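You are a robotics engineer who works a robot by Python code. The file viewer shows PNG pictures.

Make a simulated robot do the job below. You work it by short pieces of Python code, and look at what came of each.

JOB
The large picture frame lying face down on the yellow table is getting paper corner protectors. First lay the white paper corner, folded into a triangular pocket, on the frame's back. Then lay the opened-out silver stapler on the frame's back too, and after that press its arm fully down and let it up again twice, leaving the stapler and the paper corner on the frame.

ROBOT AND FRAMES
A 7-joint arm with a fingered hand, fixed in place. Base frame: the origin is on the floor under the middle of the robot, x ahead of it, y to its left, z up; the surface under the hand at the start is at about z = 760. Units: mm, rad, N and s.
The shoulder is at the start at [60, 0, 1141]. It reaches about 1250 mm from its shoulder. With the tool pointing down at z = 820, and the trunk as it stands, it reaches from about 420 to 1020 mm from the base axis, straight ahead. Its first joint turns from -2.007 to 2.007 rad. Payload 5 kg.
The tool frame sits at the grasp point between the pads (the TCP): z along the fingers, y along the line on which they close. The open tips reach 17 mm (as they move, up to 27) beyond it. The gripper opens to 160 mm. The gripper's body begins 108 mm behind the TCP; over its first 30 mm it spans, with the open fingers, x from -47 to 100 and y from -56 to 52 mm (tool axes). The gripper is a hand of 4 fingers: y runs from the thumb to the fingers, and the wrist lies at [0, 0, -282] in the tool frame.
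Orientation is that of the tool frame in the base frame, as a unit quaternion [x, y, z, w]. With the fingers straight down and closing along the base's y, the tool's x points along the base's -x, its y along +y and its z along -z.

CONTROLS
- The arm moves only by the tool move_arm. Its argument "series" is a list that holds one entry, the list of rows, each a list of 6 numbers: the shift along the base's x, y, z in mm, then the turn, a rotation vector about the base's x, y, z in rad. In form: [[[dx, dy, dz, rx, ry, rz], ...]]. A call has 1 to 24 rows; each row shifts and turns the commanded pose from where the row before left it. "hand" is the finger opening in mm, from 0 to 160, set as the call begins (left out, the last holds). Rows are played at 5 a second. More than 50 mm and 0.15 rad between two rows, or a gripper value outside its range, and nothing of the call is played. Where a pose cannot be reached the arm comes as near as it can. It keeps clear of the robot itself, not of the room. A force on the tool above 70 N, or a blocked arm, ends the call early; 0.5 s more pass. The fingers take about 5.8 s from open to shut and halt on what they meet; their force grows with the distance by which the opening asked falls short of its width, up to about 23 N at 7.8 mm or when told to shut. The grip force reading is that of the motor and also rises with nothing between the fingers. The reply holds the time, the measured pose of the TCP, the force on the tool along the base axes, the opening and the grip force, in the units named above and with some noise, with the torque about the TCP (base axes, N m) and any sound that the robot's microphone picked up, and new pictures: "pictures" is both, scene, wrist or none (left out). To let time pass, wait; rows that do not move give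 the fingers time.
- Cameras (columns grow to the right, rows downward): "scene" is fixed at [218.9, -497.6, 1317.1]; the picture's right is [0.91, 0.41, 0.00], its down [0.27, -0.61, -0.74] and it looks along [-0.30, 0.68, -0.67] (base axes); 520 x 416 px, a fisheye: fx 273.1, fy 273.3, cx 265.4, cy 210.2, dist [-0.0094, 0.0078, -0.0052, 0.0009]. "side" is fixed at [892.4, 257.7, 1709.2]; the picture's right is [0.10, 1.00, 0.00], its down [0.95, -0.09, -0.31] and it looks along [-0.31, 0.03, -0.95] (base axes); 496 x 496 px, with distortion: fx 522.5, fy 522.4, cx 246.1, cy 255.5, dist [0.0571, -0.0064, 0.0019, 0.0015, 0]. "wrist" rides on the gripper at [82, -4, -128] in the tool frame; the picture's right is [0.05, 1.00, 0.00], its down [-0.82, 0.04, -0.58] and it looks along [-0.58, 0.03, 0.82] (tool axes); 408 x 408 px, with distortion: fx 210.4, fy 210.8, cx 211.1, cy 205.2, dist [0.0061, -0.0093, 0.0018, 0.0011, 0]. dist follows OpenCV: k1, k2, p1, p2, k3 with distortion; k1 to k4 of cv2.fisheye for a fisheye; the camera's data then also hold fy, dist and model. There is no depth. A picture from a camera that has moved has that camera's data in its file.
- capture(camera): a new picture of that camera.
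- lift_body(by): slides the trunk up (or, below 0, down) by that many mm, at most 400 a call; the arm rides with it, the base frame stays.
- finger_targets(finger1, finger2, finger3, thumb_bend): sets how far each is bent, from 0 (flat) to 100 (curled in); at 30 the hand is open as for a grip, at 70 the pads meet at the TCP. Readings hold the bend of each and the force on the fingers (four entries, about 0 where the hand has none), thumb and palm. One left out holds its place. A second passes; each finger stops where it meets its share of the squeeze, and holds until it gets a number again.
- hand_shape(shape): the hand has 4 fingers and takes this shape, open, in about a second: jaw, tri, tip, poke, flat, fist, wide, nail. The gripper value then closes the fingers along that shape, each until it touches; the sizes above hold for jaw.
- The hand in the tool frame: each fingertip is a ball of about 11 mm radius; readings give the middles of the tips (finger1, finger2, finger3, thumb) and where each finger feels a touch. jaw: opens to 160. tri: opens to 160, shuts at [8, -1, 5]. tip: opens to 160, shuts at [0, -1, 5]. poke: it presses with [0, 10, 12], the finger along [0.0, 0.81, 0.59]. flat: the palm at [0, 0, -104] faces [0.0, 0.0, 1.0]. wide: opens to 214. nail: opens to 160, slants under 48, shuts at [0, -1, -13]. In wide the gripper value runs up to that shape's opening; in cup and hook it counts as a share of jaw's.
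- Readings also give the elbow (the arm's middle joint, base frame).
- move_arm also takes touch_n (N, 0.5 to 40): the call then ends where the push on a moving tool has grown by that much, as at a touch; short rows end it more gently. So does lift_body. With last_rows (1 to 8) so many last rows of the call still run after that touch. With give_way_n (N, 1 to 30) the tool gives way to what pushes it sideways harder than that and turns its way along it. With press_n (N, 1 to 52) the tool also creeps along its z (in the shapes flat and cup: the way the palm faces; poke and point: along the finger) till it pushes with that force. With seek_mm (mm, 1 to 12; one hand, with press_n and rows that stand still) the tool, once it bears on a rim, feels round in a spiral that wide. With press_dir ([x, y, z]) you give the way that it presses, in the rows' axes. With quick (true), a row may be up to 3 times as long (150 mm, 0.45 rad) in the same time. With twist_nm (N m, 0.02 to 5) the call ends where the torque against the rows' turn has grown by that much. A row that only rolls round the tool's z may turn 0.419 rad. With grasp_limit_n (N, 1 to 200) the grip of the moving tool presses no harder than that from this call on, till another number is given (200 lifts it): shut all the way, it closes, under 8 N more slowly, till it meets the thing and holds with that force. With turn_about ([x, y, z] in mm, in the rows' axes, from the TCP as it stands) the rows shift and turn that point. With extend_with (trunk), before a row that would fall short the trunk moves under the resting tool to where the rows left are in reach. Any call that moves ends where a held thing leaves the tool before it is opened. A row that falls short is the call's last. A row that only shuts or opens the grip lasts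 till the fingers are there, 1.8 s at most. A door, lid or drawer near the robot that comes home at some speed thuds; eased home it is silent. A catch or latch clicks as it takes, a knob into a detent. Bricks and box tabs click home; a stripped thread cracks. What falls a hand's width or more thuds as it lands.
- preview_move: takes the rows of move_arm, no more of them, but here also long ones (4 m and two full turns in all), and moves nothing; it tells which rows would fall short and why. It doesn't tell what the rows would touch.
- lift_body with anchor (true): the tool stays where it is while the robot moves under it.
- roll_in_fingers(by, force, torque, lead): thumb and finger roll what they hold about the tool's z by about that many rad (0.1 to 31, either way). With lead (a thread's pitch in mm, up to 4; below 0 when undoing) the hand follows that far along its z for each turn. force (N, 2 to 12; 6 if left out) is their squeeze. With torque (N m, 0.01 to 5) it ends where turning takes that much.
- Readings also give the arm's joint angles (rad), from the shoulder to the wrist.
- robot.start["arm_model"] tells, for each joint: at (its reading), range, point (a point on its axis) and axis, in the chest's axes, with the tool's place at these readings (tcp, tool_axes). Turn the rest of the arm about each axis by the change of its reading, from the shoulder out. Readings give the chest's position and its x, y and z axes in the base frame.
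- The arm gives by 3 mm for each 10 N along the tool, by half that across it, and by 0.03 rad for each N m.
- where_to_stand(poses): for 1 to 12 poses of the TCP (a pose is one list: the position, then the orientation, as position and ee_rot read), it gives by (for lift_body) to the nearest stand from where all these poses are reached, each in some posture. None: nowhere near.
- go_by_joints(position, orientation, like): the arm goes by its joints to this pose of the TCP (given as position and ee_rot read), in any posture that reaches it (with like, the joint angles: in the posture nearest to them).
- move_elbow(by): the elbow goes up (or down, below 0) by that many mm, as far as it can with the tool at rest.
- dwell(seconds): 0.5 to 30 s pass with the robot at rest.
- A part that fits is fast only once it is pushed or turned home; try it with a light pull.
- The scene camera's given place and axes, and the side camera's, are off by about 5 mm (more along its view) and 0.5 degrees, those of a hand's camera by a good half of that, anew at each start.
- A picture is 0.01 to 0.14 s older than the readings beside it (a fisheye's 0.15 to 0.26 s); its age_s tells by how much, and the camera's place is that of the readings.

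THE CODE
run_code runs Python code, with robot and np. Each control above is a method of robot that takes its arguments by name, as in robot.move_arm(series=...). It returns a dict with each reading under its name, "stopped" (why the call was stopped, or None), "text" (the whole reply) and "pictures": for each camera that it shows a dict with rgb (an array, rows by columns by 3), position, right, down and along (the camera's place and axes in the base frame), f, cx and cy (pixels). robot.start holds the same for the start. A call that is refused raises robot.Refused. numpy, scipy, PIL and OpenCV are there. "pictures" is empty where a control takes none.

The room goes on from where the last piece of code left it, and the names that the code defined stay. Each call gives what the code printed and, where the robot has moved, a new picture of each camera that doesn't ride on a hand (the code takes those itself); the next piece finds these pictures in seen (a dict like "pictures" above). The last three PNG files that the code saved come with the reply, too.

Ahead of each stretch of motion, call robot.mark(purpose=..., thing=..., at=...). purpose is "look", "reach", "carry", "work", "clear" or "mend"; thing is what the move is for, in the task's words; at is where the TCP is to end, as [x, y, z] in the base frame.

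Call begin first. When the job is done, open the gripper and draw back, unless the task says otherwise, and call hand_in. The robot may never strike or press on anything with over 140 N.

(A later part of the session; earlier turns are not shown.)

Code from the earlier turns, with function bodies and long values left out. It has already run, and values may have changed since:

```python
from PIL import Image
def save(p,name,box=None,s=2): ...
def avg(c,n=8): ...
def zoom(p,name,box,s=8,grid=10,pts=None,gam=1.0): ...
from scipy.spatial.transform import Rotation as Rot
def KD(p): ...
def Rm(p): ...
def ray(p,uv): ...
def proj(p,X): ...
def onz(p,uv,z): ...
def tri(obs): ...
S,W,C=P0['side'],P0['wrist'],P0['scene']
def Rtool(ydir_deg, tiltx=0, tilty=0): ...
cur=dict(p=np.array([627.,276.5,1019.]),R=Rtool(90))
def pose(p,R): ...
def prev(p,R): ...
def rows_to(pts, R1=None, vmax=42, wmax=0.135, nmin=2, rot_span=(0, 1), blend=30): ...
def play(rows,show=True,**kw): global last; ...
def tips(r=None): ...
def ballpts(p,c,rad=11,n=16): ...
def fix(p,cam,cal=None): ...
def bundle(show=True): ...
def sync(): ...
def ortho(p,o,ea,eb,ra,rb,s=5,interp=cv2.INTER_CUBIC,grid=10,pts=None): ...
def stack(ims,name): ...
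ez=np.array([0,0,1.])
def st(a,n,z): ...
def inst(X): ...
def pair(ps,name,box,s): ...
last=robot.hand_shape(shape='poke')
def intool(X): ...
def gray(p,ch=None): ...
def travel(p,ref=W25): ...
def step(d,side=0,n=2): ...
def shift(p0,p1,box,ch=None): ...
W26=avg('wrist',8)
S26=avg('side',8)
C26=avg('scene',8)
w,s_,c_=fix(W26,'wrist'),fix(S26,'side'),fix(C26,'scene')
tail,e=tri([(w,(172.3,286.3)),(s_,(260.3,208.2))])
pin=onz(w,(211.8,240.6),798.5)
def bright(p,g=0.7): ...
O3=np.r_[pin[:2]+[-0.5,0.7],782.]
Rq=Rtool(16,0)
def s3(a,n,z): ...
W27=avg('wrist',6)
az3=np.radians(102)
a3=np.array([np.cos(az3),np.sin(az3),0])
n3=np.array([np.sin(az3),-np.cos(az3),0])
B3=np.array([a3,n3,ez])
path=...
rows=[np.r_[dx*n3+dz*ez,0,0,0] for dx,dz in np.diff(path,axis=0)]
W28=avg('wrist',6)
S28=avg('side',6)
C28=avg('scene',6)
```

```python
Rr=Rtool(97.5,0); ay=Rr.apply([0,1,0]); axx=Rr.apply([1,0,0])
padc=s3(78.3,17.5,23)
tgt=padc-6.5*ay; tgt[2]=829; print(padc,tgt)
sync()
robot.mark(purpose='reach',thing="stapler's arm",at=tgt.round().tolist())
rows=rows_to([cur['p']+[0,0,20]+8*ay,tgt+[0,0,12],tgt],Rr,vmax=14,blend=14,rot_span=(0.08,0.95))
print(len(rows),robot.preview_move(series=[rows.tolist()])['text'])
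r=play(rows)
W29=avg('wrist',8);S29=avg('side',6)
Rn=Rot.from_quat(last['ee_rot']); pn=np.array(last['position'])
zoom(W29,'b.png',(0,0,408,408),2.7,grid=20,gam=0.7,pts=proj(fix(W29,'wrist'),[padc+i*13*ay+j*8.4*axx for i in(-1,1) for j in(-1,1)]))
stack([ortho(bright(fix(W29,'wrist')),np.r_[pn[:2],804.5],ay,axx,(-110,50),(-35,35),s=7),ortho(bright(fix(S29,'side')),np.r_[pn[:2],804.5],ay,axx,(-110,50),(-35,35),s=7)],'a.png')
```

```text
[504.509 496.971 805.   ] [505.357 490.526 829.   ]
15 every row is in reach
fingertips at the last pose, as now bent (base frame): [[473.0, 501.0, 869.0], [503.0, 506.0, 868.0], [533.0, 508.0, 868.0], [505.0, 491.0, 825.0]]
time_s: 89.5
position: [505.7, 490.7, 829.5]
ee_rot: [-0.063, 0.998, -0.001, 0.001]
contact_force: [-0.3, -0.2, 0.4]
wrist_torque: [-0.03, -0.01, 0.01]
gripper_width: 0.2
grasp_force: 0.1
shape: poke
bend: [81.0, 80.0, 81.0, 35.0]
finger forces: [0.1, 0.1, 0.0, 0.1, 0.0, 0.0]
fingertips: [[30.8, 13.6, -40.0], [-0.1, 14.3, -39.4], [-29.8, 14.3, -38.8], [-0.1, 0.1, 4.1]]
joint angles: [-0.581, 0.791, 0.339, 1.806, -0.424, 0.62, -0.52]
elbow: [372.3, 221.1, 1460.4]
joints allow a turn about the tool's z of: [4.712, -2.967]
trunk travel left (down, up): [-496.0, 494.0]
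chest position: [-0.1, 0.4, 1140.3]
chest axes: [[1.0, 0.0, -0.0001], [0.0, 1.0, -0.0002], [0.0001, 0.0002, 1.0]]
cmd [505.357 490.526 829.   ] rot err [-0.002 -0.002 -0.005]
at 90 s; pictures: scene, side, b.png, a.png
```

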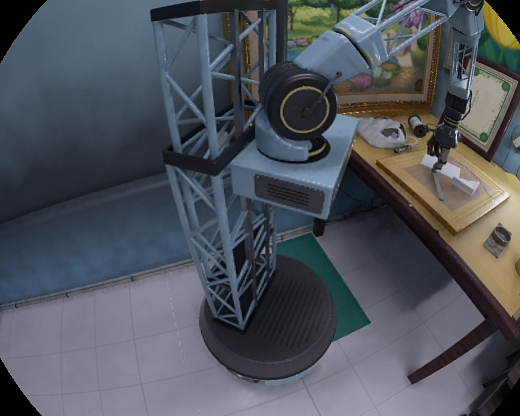

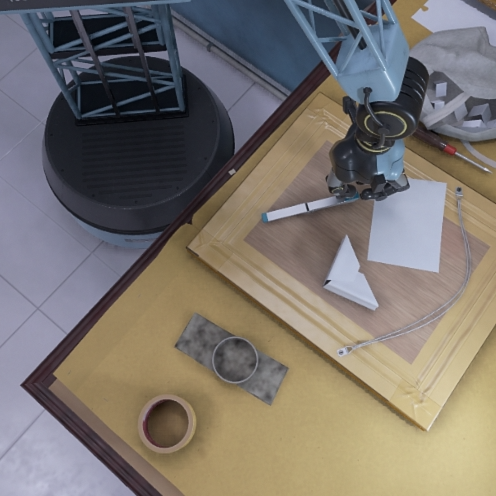

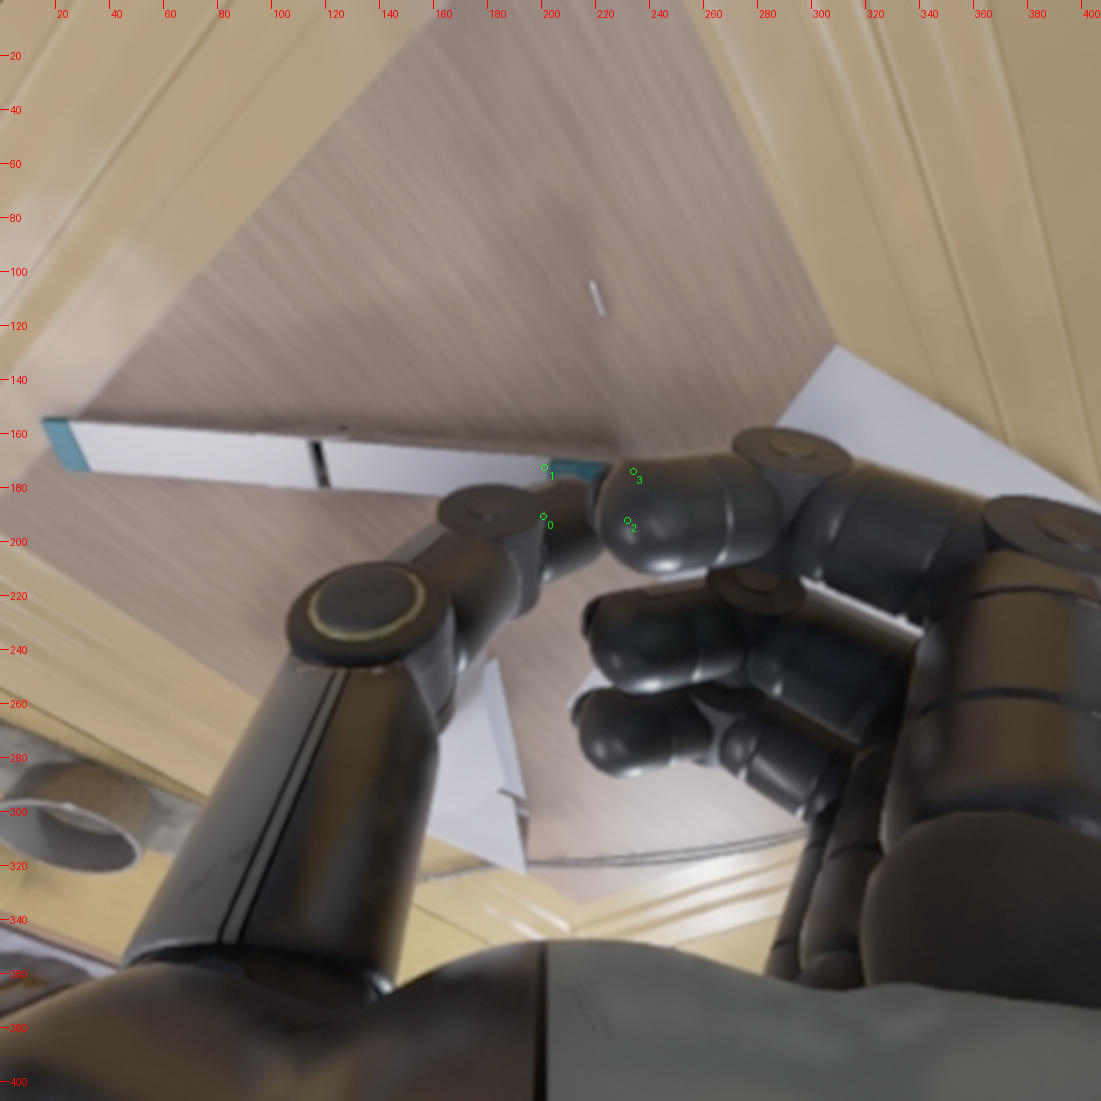

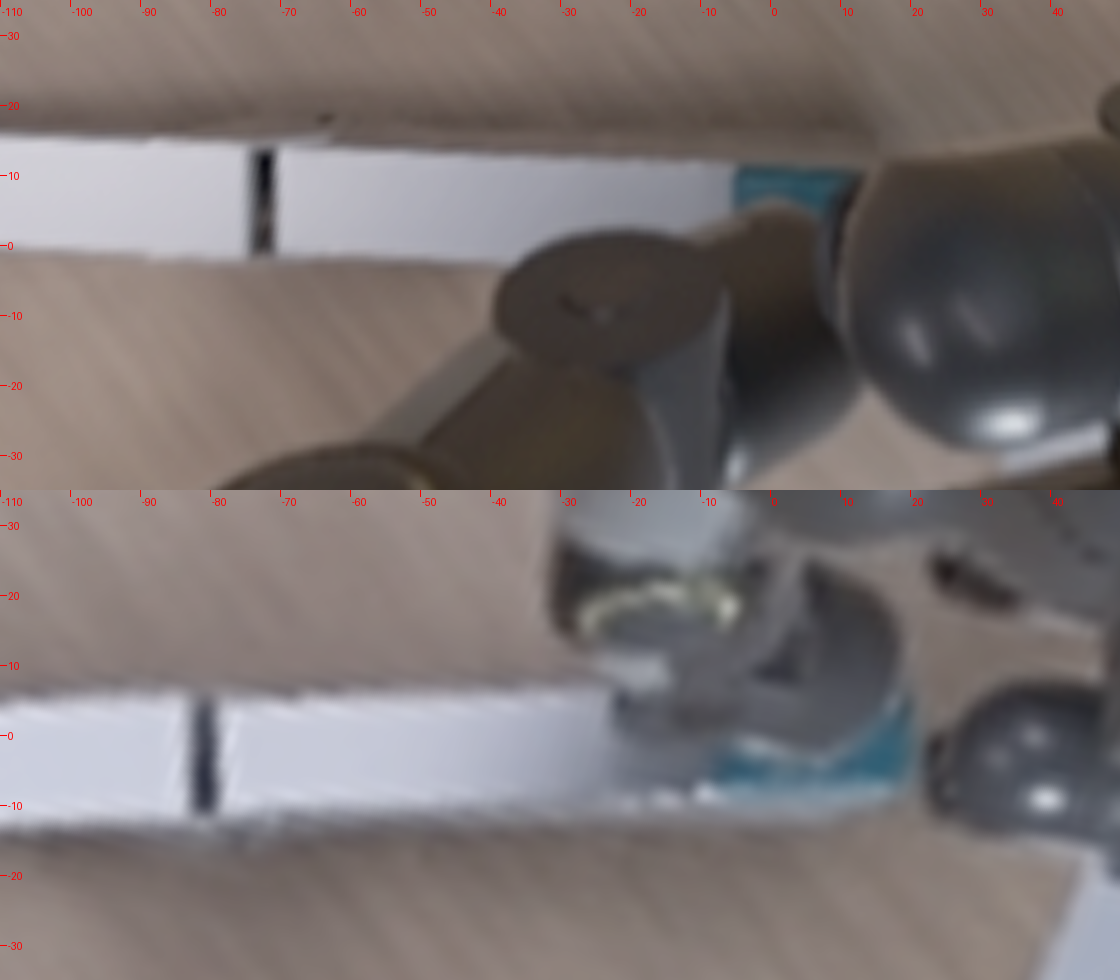

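```python
sync()
robot.mark(purpose='work',thing="stapler's arm",at=[504.5,490,811])
def stage(dz,dy=0,dx=0,n=2,pic=True):
    r=play([np.r_[(dz*ez+dy*ay+dx*axx)/n,0,0,0]]*n,show=False)
    F=Rr.inv().apply(r['contact_force'])
    print(round(cur['p'][2],1),'d',round(dx,2),round(dy,2),r['position'],'F',F.round(1),r['finger forces'][4],r.get('touch'),r['stopped'],[k for k in r if k not in robot.start and k!='touch' and 'joints' not in k])
    if pic: PIC2.append(avg('wrist',5))
    return r,F
PIC2=[W29];PATH=[]
r,F=stage(-14,0,1.2,4); PATH.append(cur['p'].copy())
for dz,dy in ((-7,-1.2),(-7,-1.2)):
    if abs(F[0])>0.22*abs(F[2])+1.2 or r['stopped']: break
    r,F=stage(dz,dy+0.15*F[1],0.2*F[0]); PATH.append(cur['p'].copy())
pair([bright(p) for p in PIC2[-2:]],'d.png',(100,140,240,210),4.5)
```

```text
815.5 d 1.2 0 [504.6, 491.1, 818.6] F [  0.9  -3.7 -10.7] 11.8 [None, None, None, [0.8, 5.9, 16.6]] None []
808.5 d 0.18 -1.76 [504.7, 487.7, 815.5] F [  2.1  -5.1 -23. ] 23.3 [None, None, None, [1.7, 8.3, 15.2]] None []
801.5 d 0.42 -1.96 [504.8, 486.2, 813.8] F [ -1.3  -3.1 -29.4] 28.5 [None, None, None, [0.0, 10.3, 16.3]] None []
at 93 s; pictures: scene, side, d.png
```

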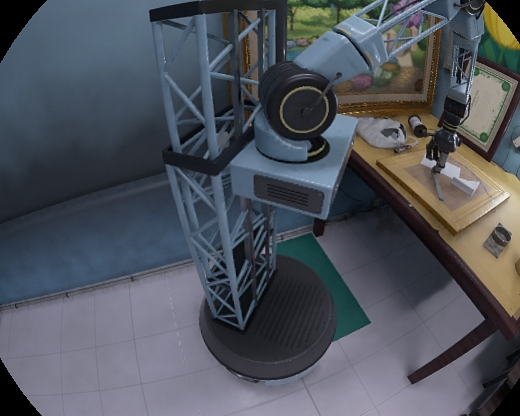

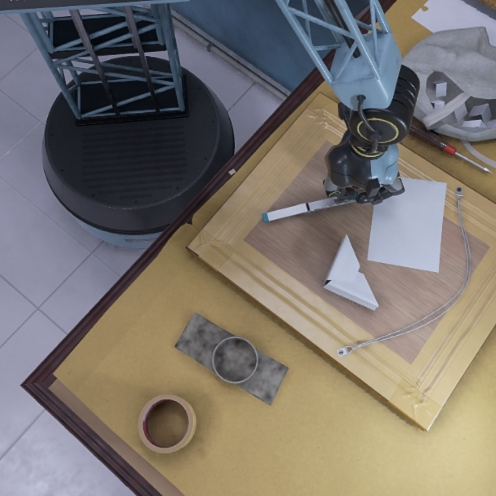

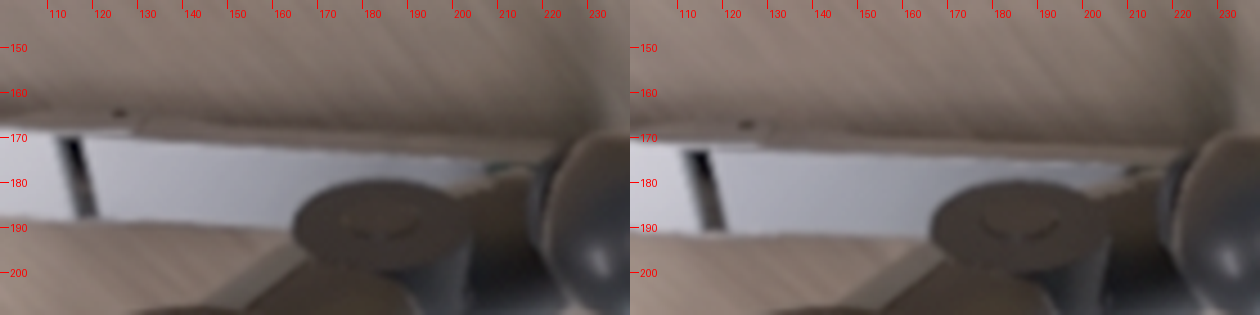

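```python
for dz,dy in ((-4.5,-0.6),(-3.5,-0.4)):
    if abs(F[0])>0.15*abs(F[2])+1.2 or r['stopped'] or abs(F[2])>43: break
    r,F=stage(dz,dy+0.1*F[1],0.1*F[0]); PATH.append(cur['p'].copy())
print(r['text'])
ims=[]
for p in PIC2[-4:]:
    zoom(bright(p),'/tmp/t.bmp',(100,160,245,200),7); ims.append(Image.open('/tmp/t.bmp').copy())
stack(ims,'d.png')
def edge_slope(p,xs):
    g=gray(p); ys=[]
    for x in xs:
        c=g[152:185,x-1:x+2].mean(1); d=np.diff(c); i=int(np.argmax(d)); 
        ys.append(152+i+.5+0.5*(d[i-1]-d[i+1])/(d[i-1]-2*d[i]+d[i+1]))
    return np.degrees(np.arctan(np.polyfit(xs,ys,1)[0]))
for p in PIC2: print('arm edge against base edge (deg in picture)',round(edge_slope(p,np.arange(135,195,2))-edge_slope(p,np.arange(30,92,2)),2))
```

```text
797.0 d -0.13 -0.91 [504.0, 486.6, 811.2] F [  0.6  -0.6 -36.9] 36.8 [None, None, None, [0.1, 10.2, 15.2]] None []
793.5 d 0.06 -0.46 [504.5, 488.1, 809.7] F [  2.7  -0.9 -44.9] 45.0 [None, None, None, [0.6, 9.3, 14.1]] None []
time_s: 94.4
position: [504.5, 488.1, 809.7]
ee_rot: [-0.064, 0.998, 0.01, 0.003]
contact_force: [-2.6, -1.3, 44.9]
wrist_torque: [0.41, 0.15, 0.04]
gripper_width: 0.2
grasp_force: 0.0
shape: poke
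bend: [81.0, 80.0, 81.0, 35.0]
finger forces: [0.0, 0.1, 0.0, 0.0, 45.0, 0.0]
fingertips: [[30.8, 13.6, -40.0], [-0.1, 14.3, -39.4], [-29.8, 14.3, -38.8], [-0.3, 3.4, 1.0]]
touch: [-, -, -, [0.6, 9.3, 14.1]]
joint angles: [-0.578, 0.815, 0.33, 1.817, -0.436, 0.565, -0.518]
elbow: [383.9, 224.5, 1452.6]
joints allow a turn about the tool's z of: [4.712, -2.967]
trunk travel left (down, up): [-496.0, 494.0]
chest position: [-0.8, -0.8, 1141.3]
chest axes: [[1.0, 0.0001, 0.0015], [-0.0001, 1.0, 0.0014], [-0.0015, -0.0014, 1.0]]
arm edge against base edge (deg in picture) 0.17
arm edge against base edge (deg in picture) -0.32
arm edge against base edge (deg in picture) -1.15
arm edge against base edge (deg in picture) -1.92
arm edge against base edge (deg in picture) -2.18
arm edge against base edge (deg in picture) -1.84
at 94 s; pictures: scene, side, d.png
```

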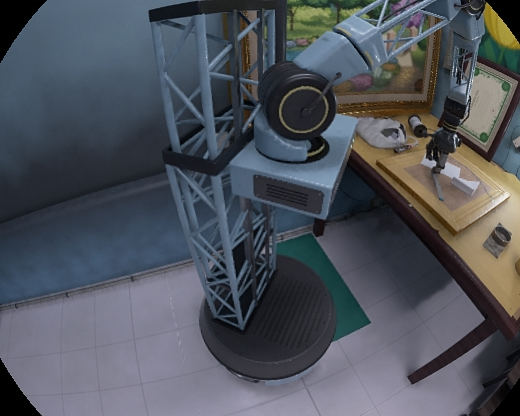

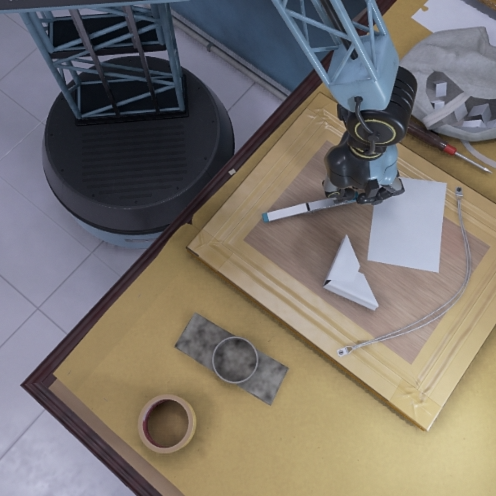

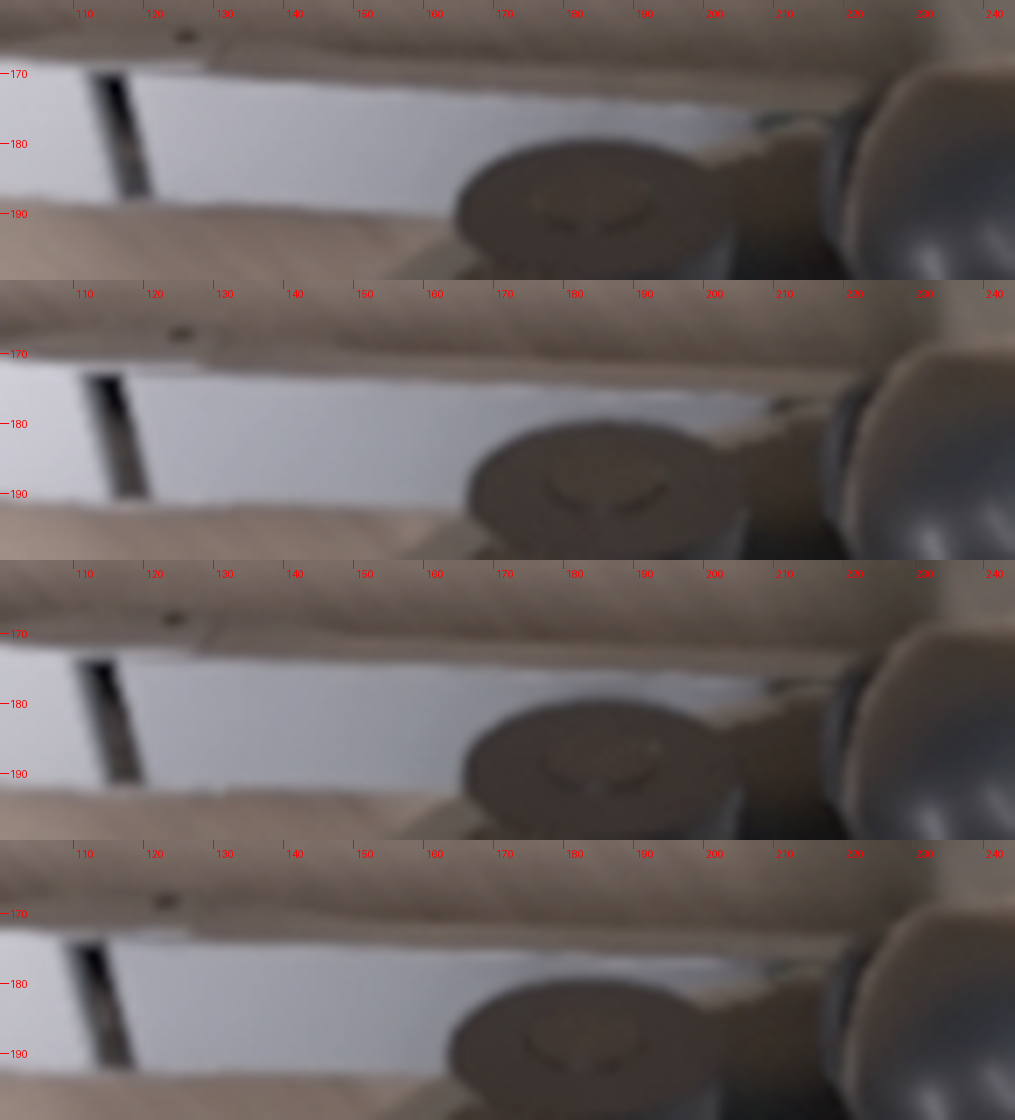

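```python
robot.mark(purpose='work',thing="stapler's arm",at=[504.5,491,830])
for dz,dy in ((7,0.8),(7,1.0),(6,1.2),(6,1.0)):
    r,F=stage(dz,dy+0.12*F[1],0.12*F[0])
r,F=stage(11,0.1*F[1],0.1*F[0],n=4)
W30=avg('wrist',6)
print(r['text'])
print(round(edge_slope(W30,np.arange(135,195,2))-edge_slope(W30,np.arange(30,92,2)),2))
zoom(W30,'b.png',(0,80,300,280),4,grid=20,gam=0.7)
```

```text
800.5 d 0.33 0.69 [504.2, 491.2, 813.3] F [ -1.6   7.  -30.9] 30.0 [None, None, None, [0.1, 5.4, 16.6]] None []
807.5 d -0.2 1.85 [503.2, 494.5, 819.3] F [ -1.2   9.1 -26.2] 26.4 [None, None, None, [-0.6, 2.0, 18.9]] None []
813.5 d -0.14 2.29 [503.5, 494.2, 821.8] F [ -1.3   6.2 -19.9] 18.4 [None, None, None, [0.6, -0.7, 20.7]] None []
819.5 d -0.16 1.74 [503.7, 494.4, 824.6] F [ -0.1   2.7 -11.6] 11.1 [None, None, None, [1.7, -5.8, 22.6]] None []
830.5 d -0.01 0.27 [503.3, 492.7, 829.8] F [ 0.7 -0.2 -0.5] 0.0 None None []
time_s: 99.4
position: [503.3, 492.7, 829.8]
ee_rot: [-0.064, 0.998, 0.001, 0.0]
contact_force: [-0.7, -0.3, 0.5]
wrist_torque: [-0.02, -0.01, 0.03]
gripper_width: 0.2
grasp_force: 0.1
shape: poke
bend: [81.0, 80.0, 81.0, 35.0]
finger forces: [0.0, 0.0, 0.0, 0.0, 0.0, 0.1]
fingertips: [[30.8, 13.6, -40.0], [-0.1, 14.3, -39.4], [-29.8, 14.3, -38.8], [0.3, -1.0, 3.6]]
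joint angles: [-0.583, 0.787, 0.34, 1.806, -0.422, 0.618, -0.52]
elbow: [372.2, 221.9, 1464.9]
joints allow a turn about the tool's z of: [4.712, -2.967]
trunk travel left (down, up): [-496.0, 494.0]
chest position: [-0.3, 1.0, 1140.8]
chest axes: [[1.0, 0.0, -0.0001], [0.0, 1.0, -0.0003], [0.0001, 0.0003, 1.0]]
-0.09
at 99 s; pictures: scene, side, b.png
```

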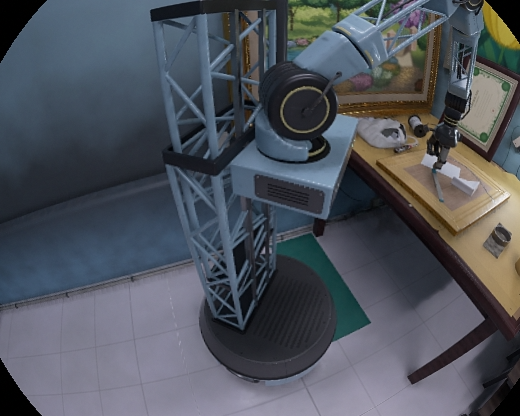

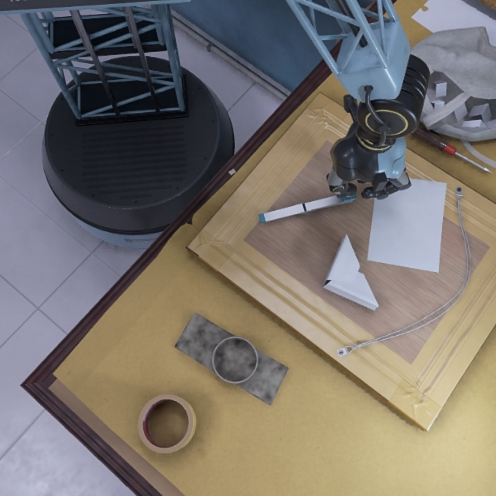

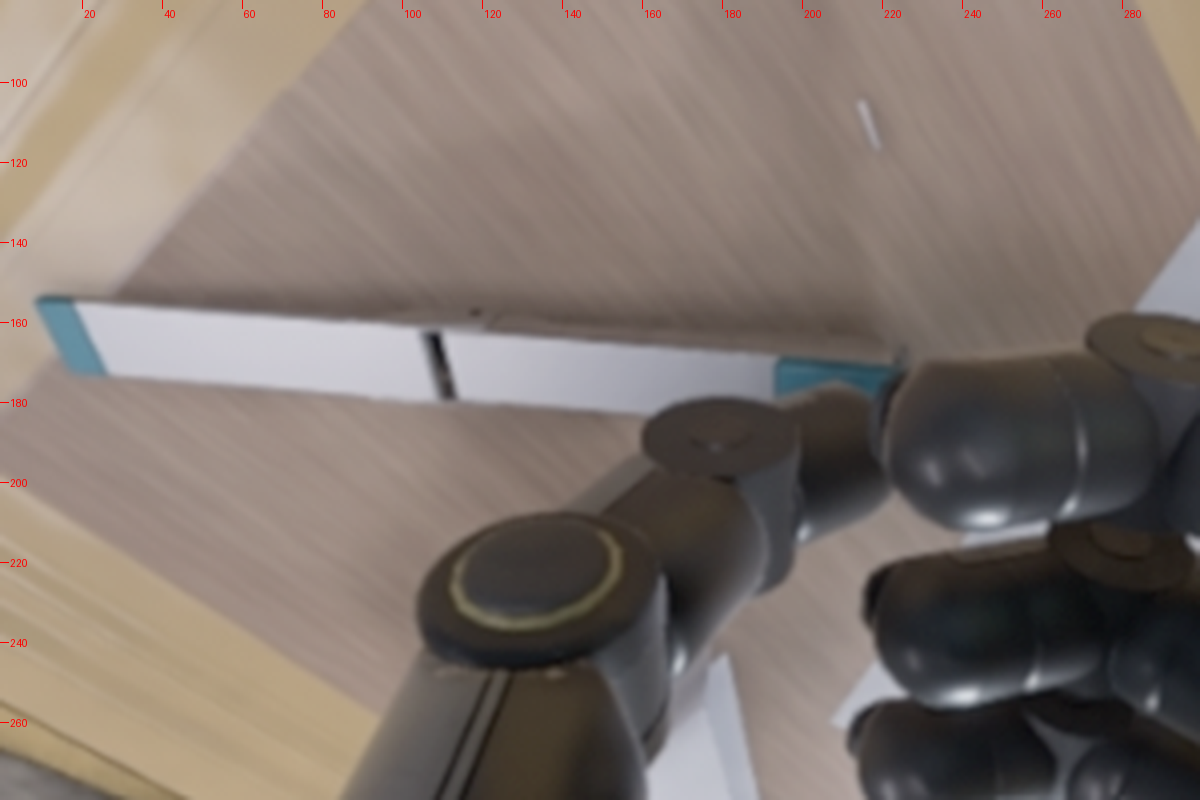

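```python
sync()
robot.mark(purpose='clear',thing='silver stapler',at=[470,490,990])
r=play(rows_to([cur['p']+[0,0,70],[470,490,990]],vmax=32),show=False)
last=robot.hand_shape(shape='jaw'); print(last['text'])
W31=avg('wrist',8);S31=avg('side',10)
zoom(W31,'b.png',(40,30,330,270),4,grid=20,gam=0.8)
zoom(S31,'a.png',(240,150,460,330),5.5,grid=20)
pair([S,S31],'d.png',(90,80,496,496),1.6)
```

```text
time_s: 102.4
position: [470.2, 489.3, 990.6]
ee_rot: [-0.063, 0.998, 0.001, 0.0]
contact_force: [-0.2, 0.0, 0.4]
wrist_torque: [-0.03, -0.01, 0.02]
gripper_width: 157.8
grasp_force: 0.0
shape: jaw
bend: [32.0, 32.0, 32.0, 30.0]
finger forces: [0.0, 0.1, 0.0, 0.0, 0.0, 0.0]
fingertips: [[30.5, 85.0, 6.4], [-0.2, 85.4, 7.7], [-30.0, 84.7, 7.4], [0.2, -87.6, 6.5]]
joint angles: [-0.525, 0.536, 0.452, 1.84, -0.305, 0.833, -0.567]
elbow: [300.9, 163.3, 1547.6]
trunk travel left (down, up): [-496.0, 494.0]
chest position: [-0.4, 1.0, 1140.8]
chest axes: [[1.0, 0.0, -0.0001], [0.0, 1.0, -0.0002], [0.0001, 0.0002, 1.0]]
at 102 s; pictures: scene, side, b.png, a.png, d.png
```

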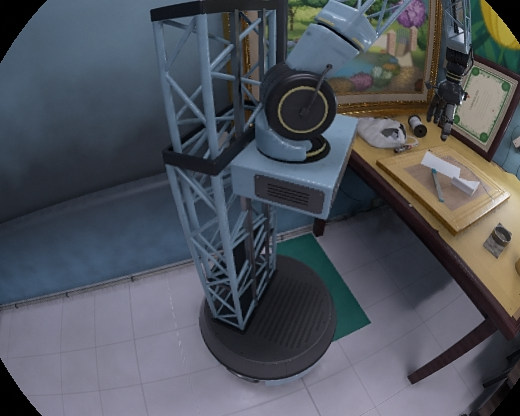

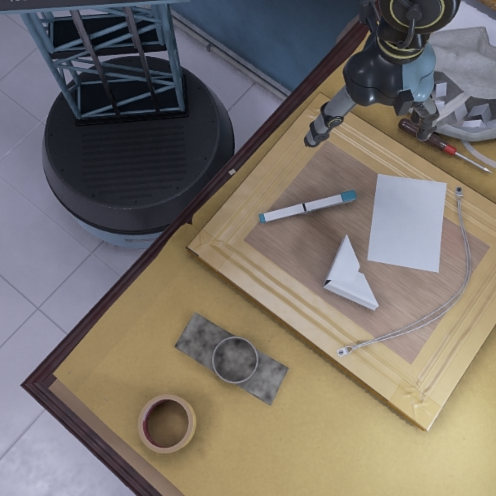

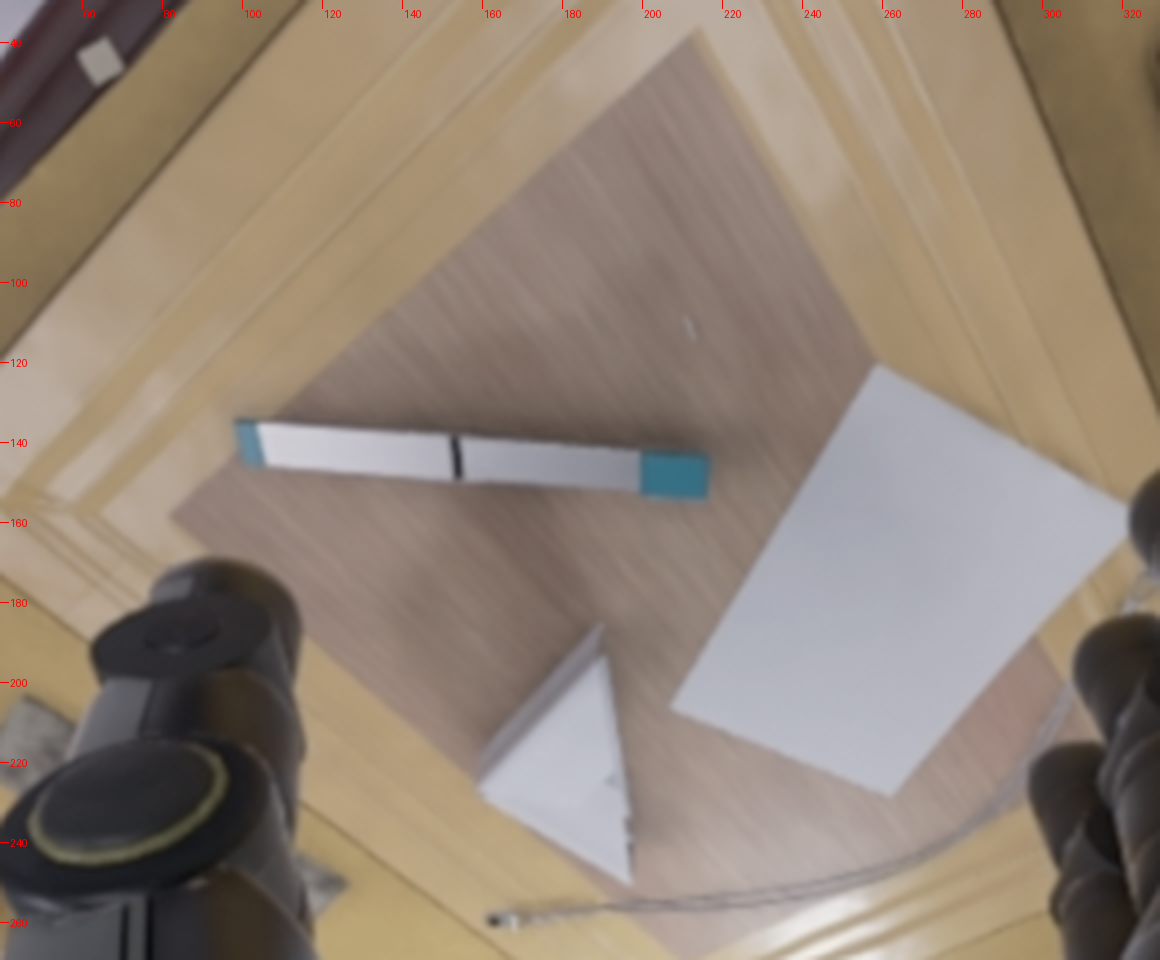

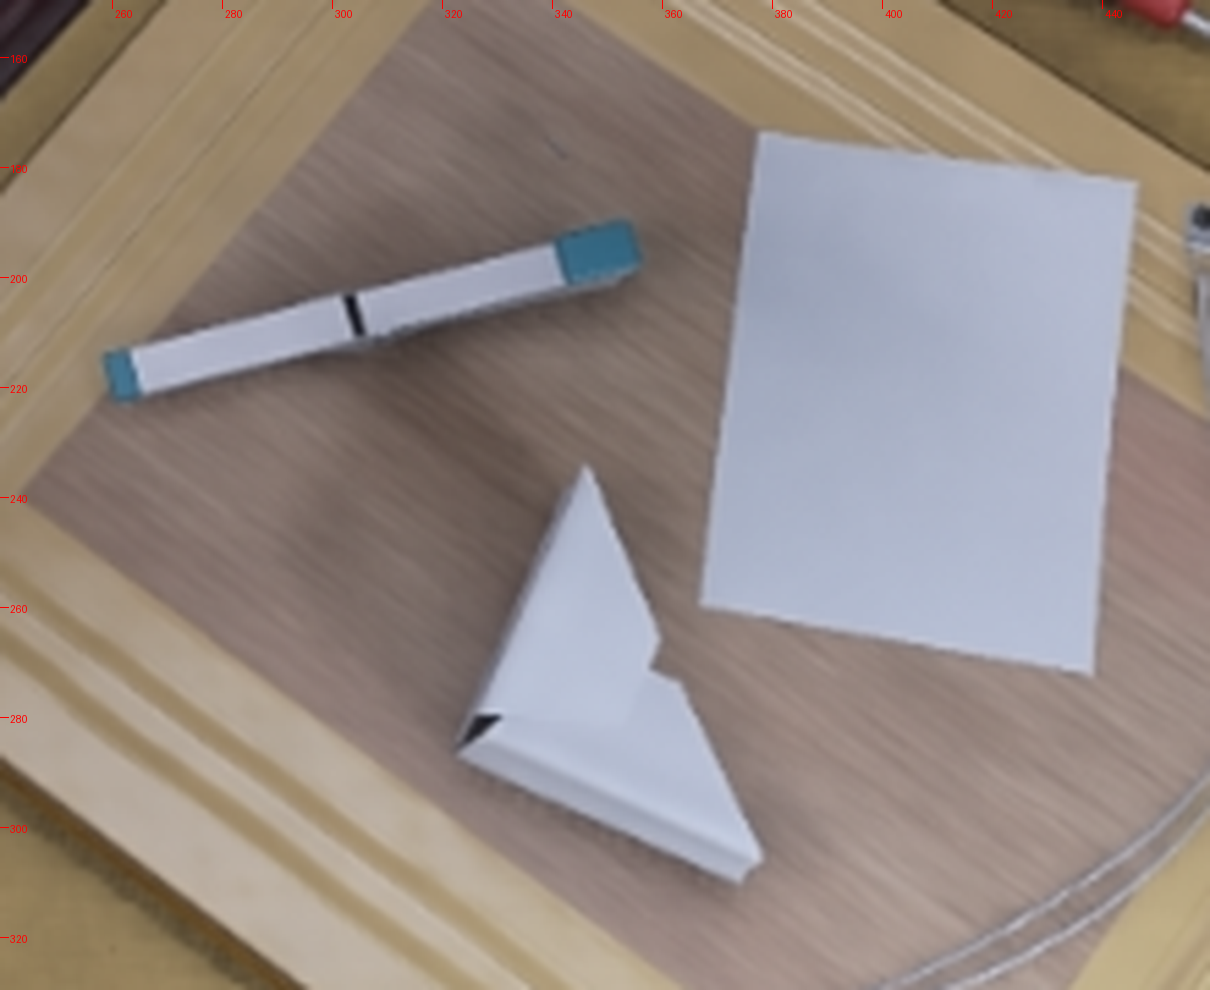

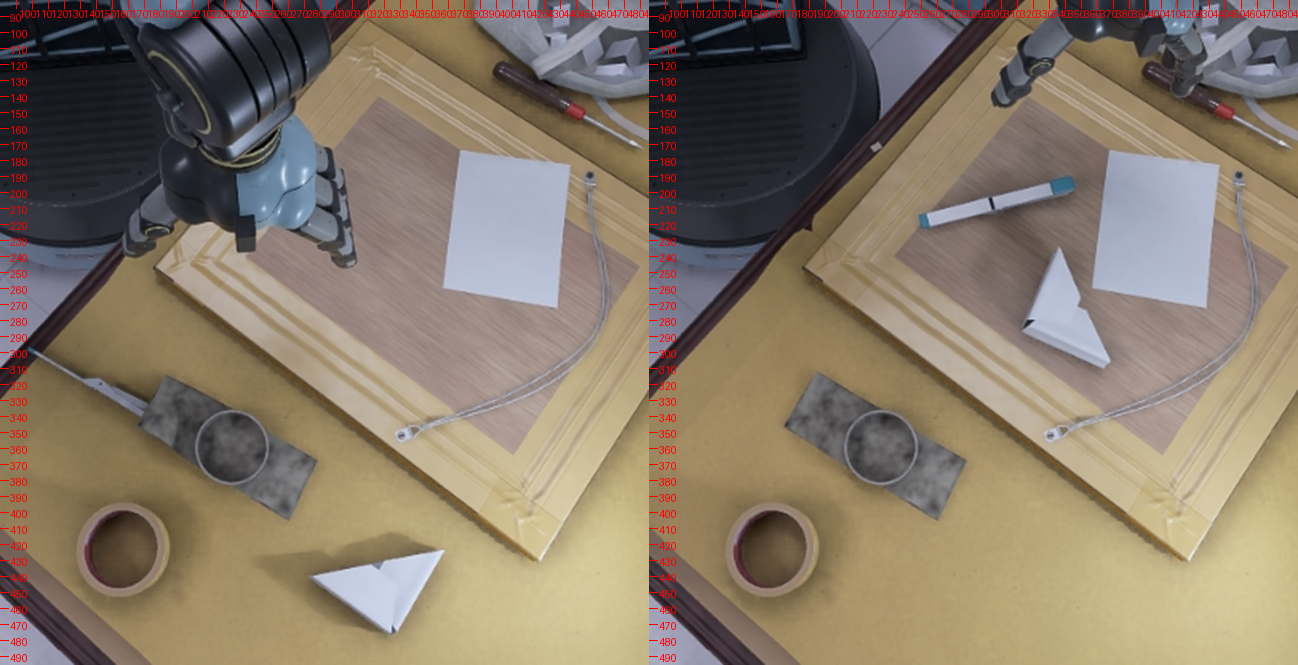

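Request:
hand_in()

```text
Handed in.
```

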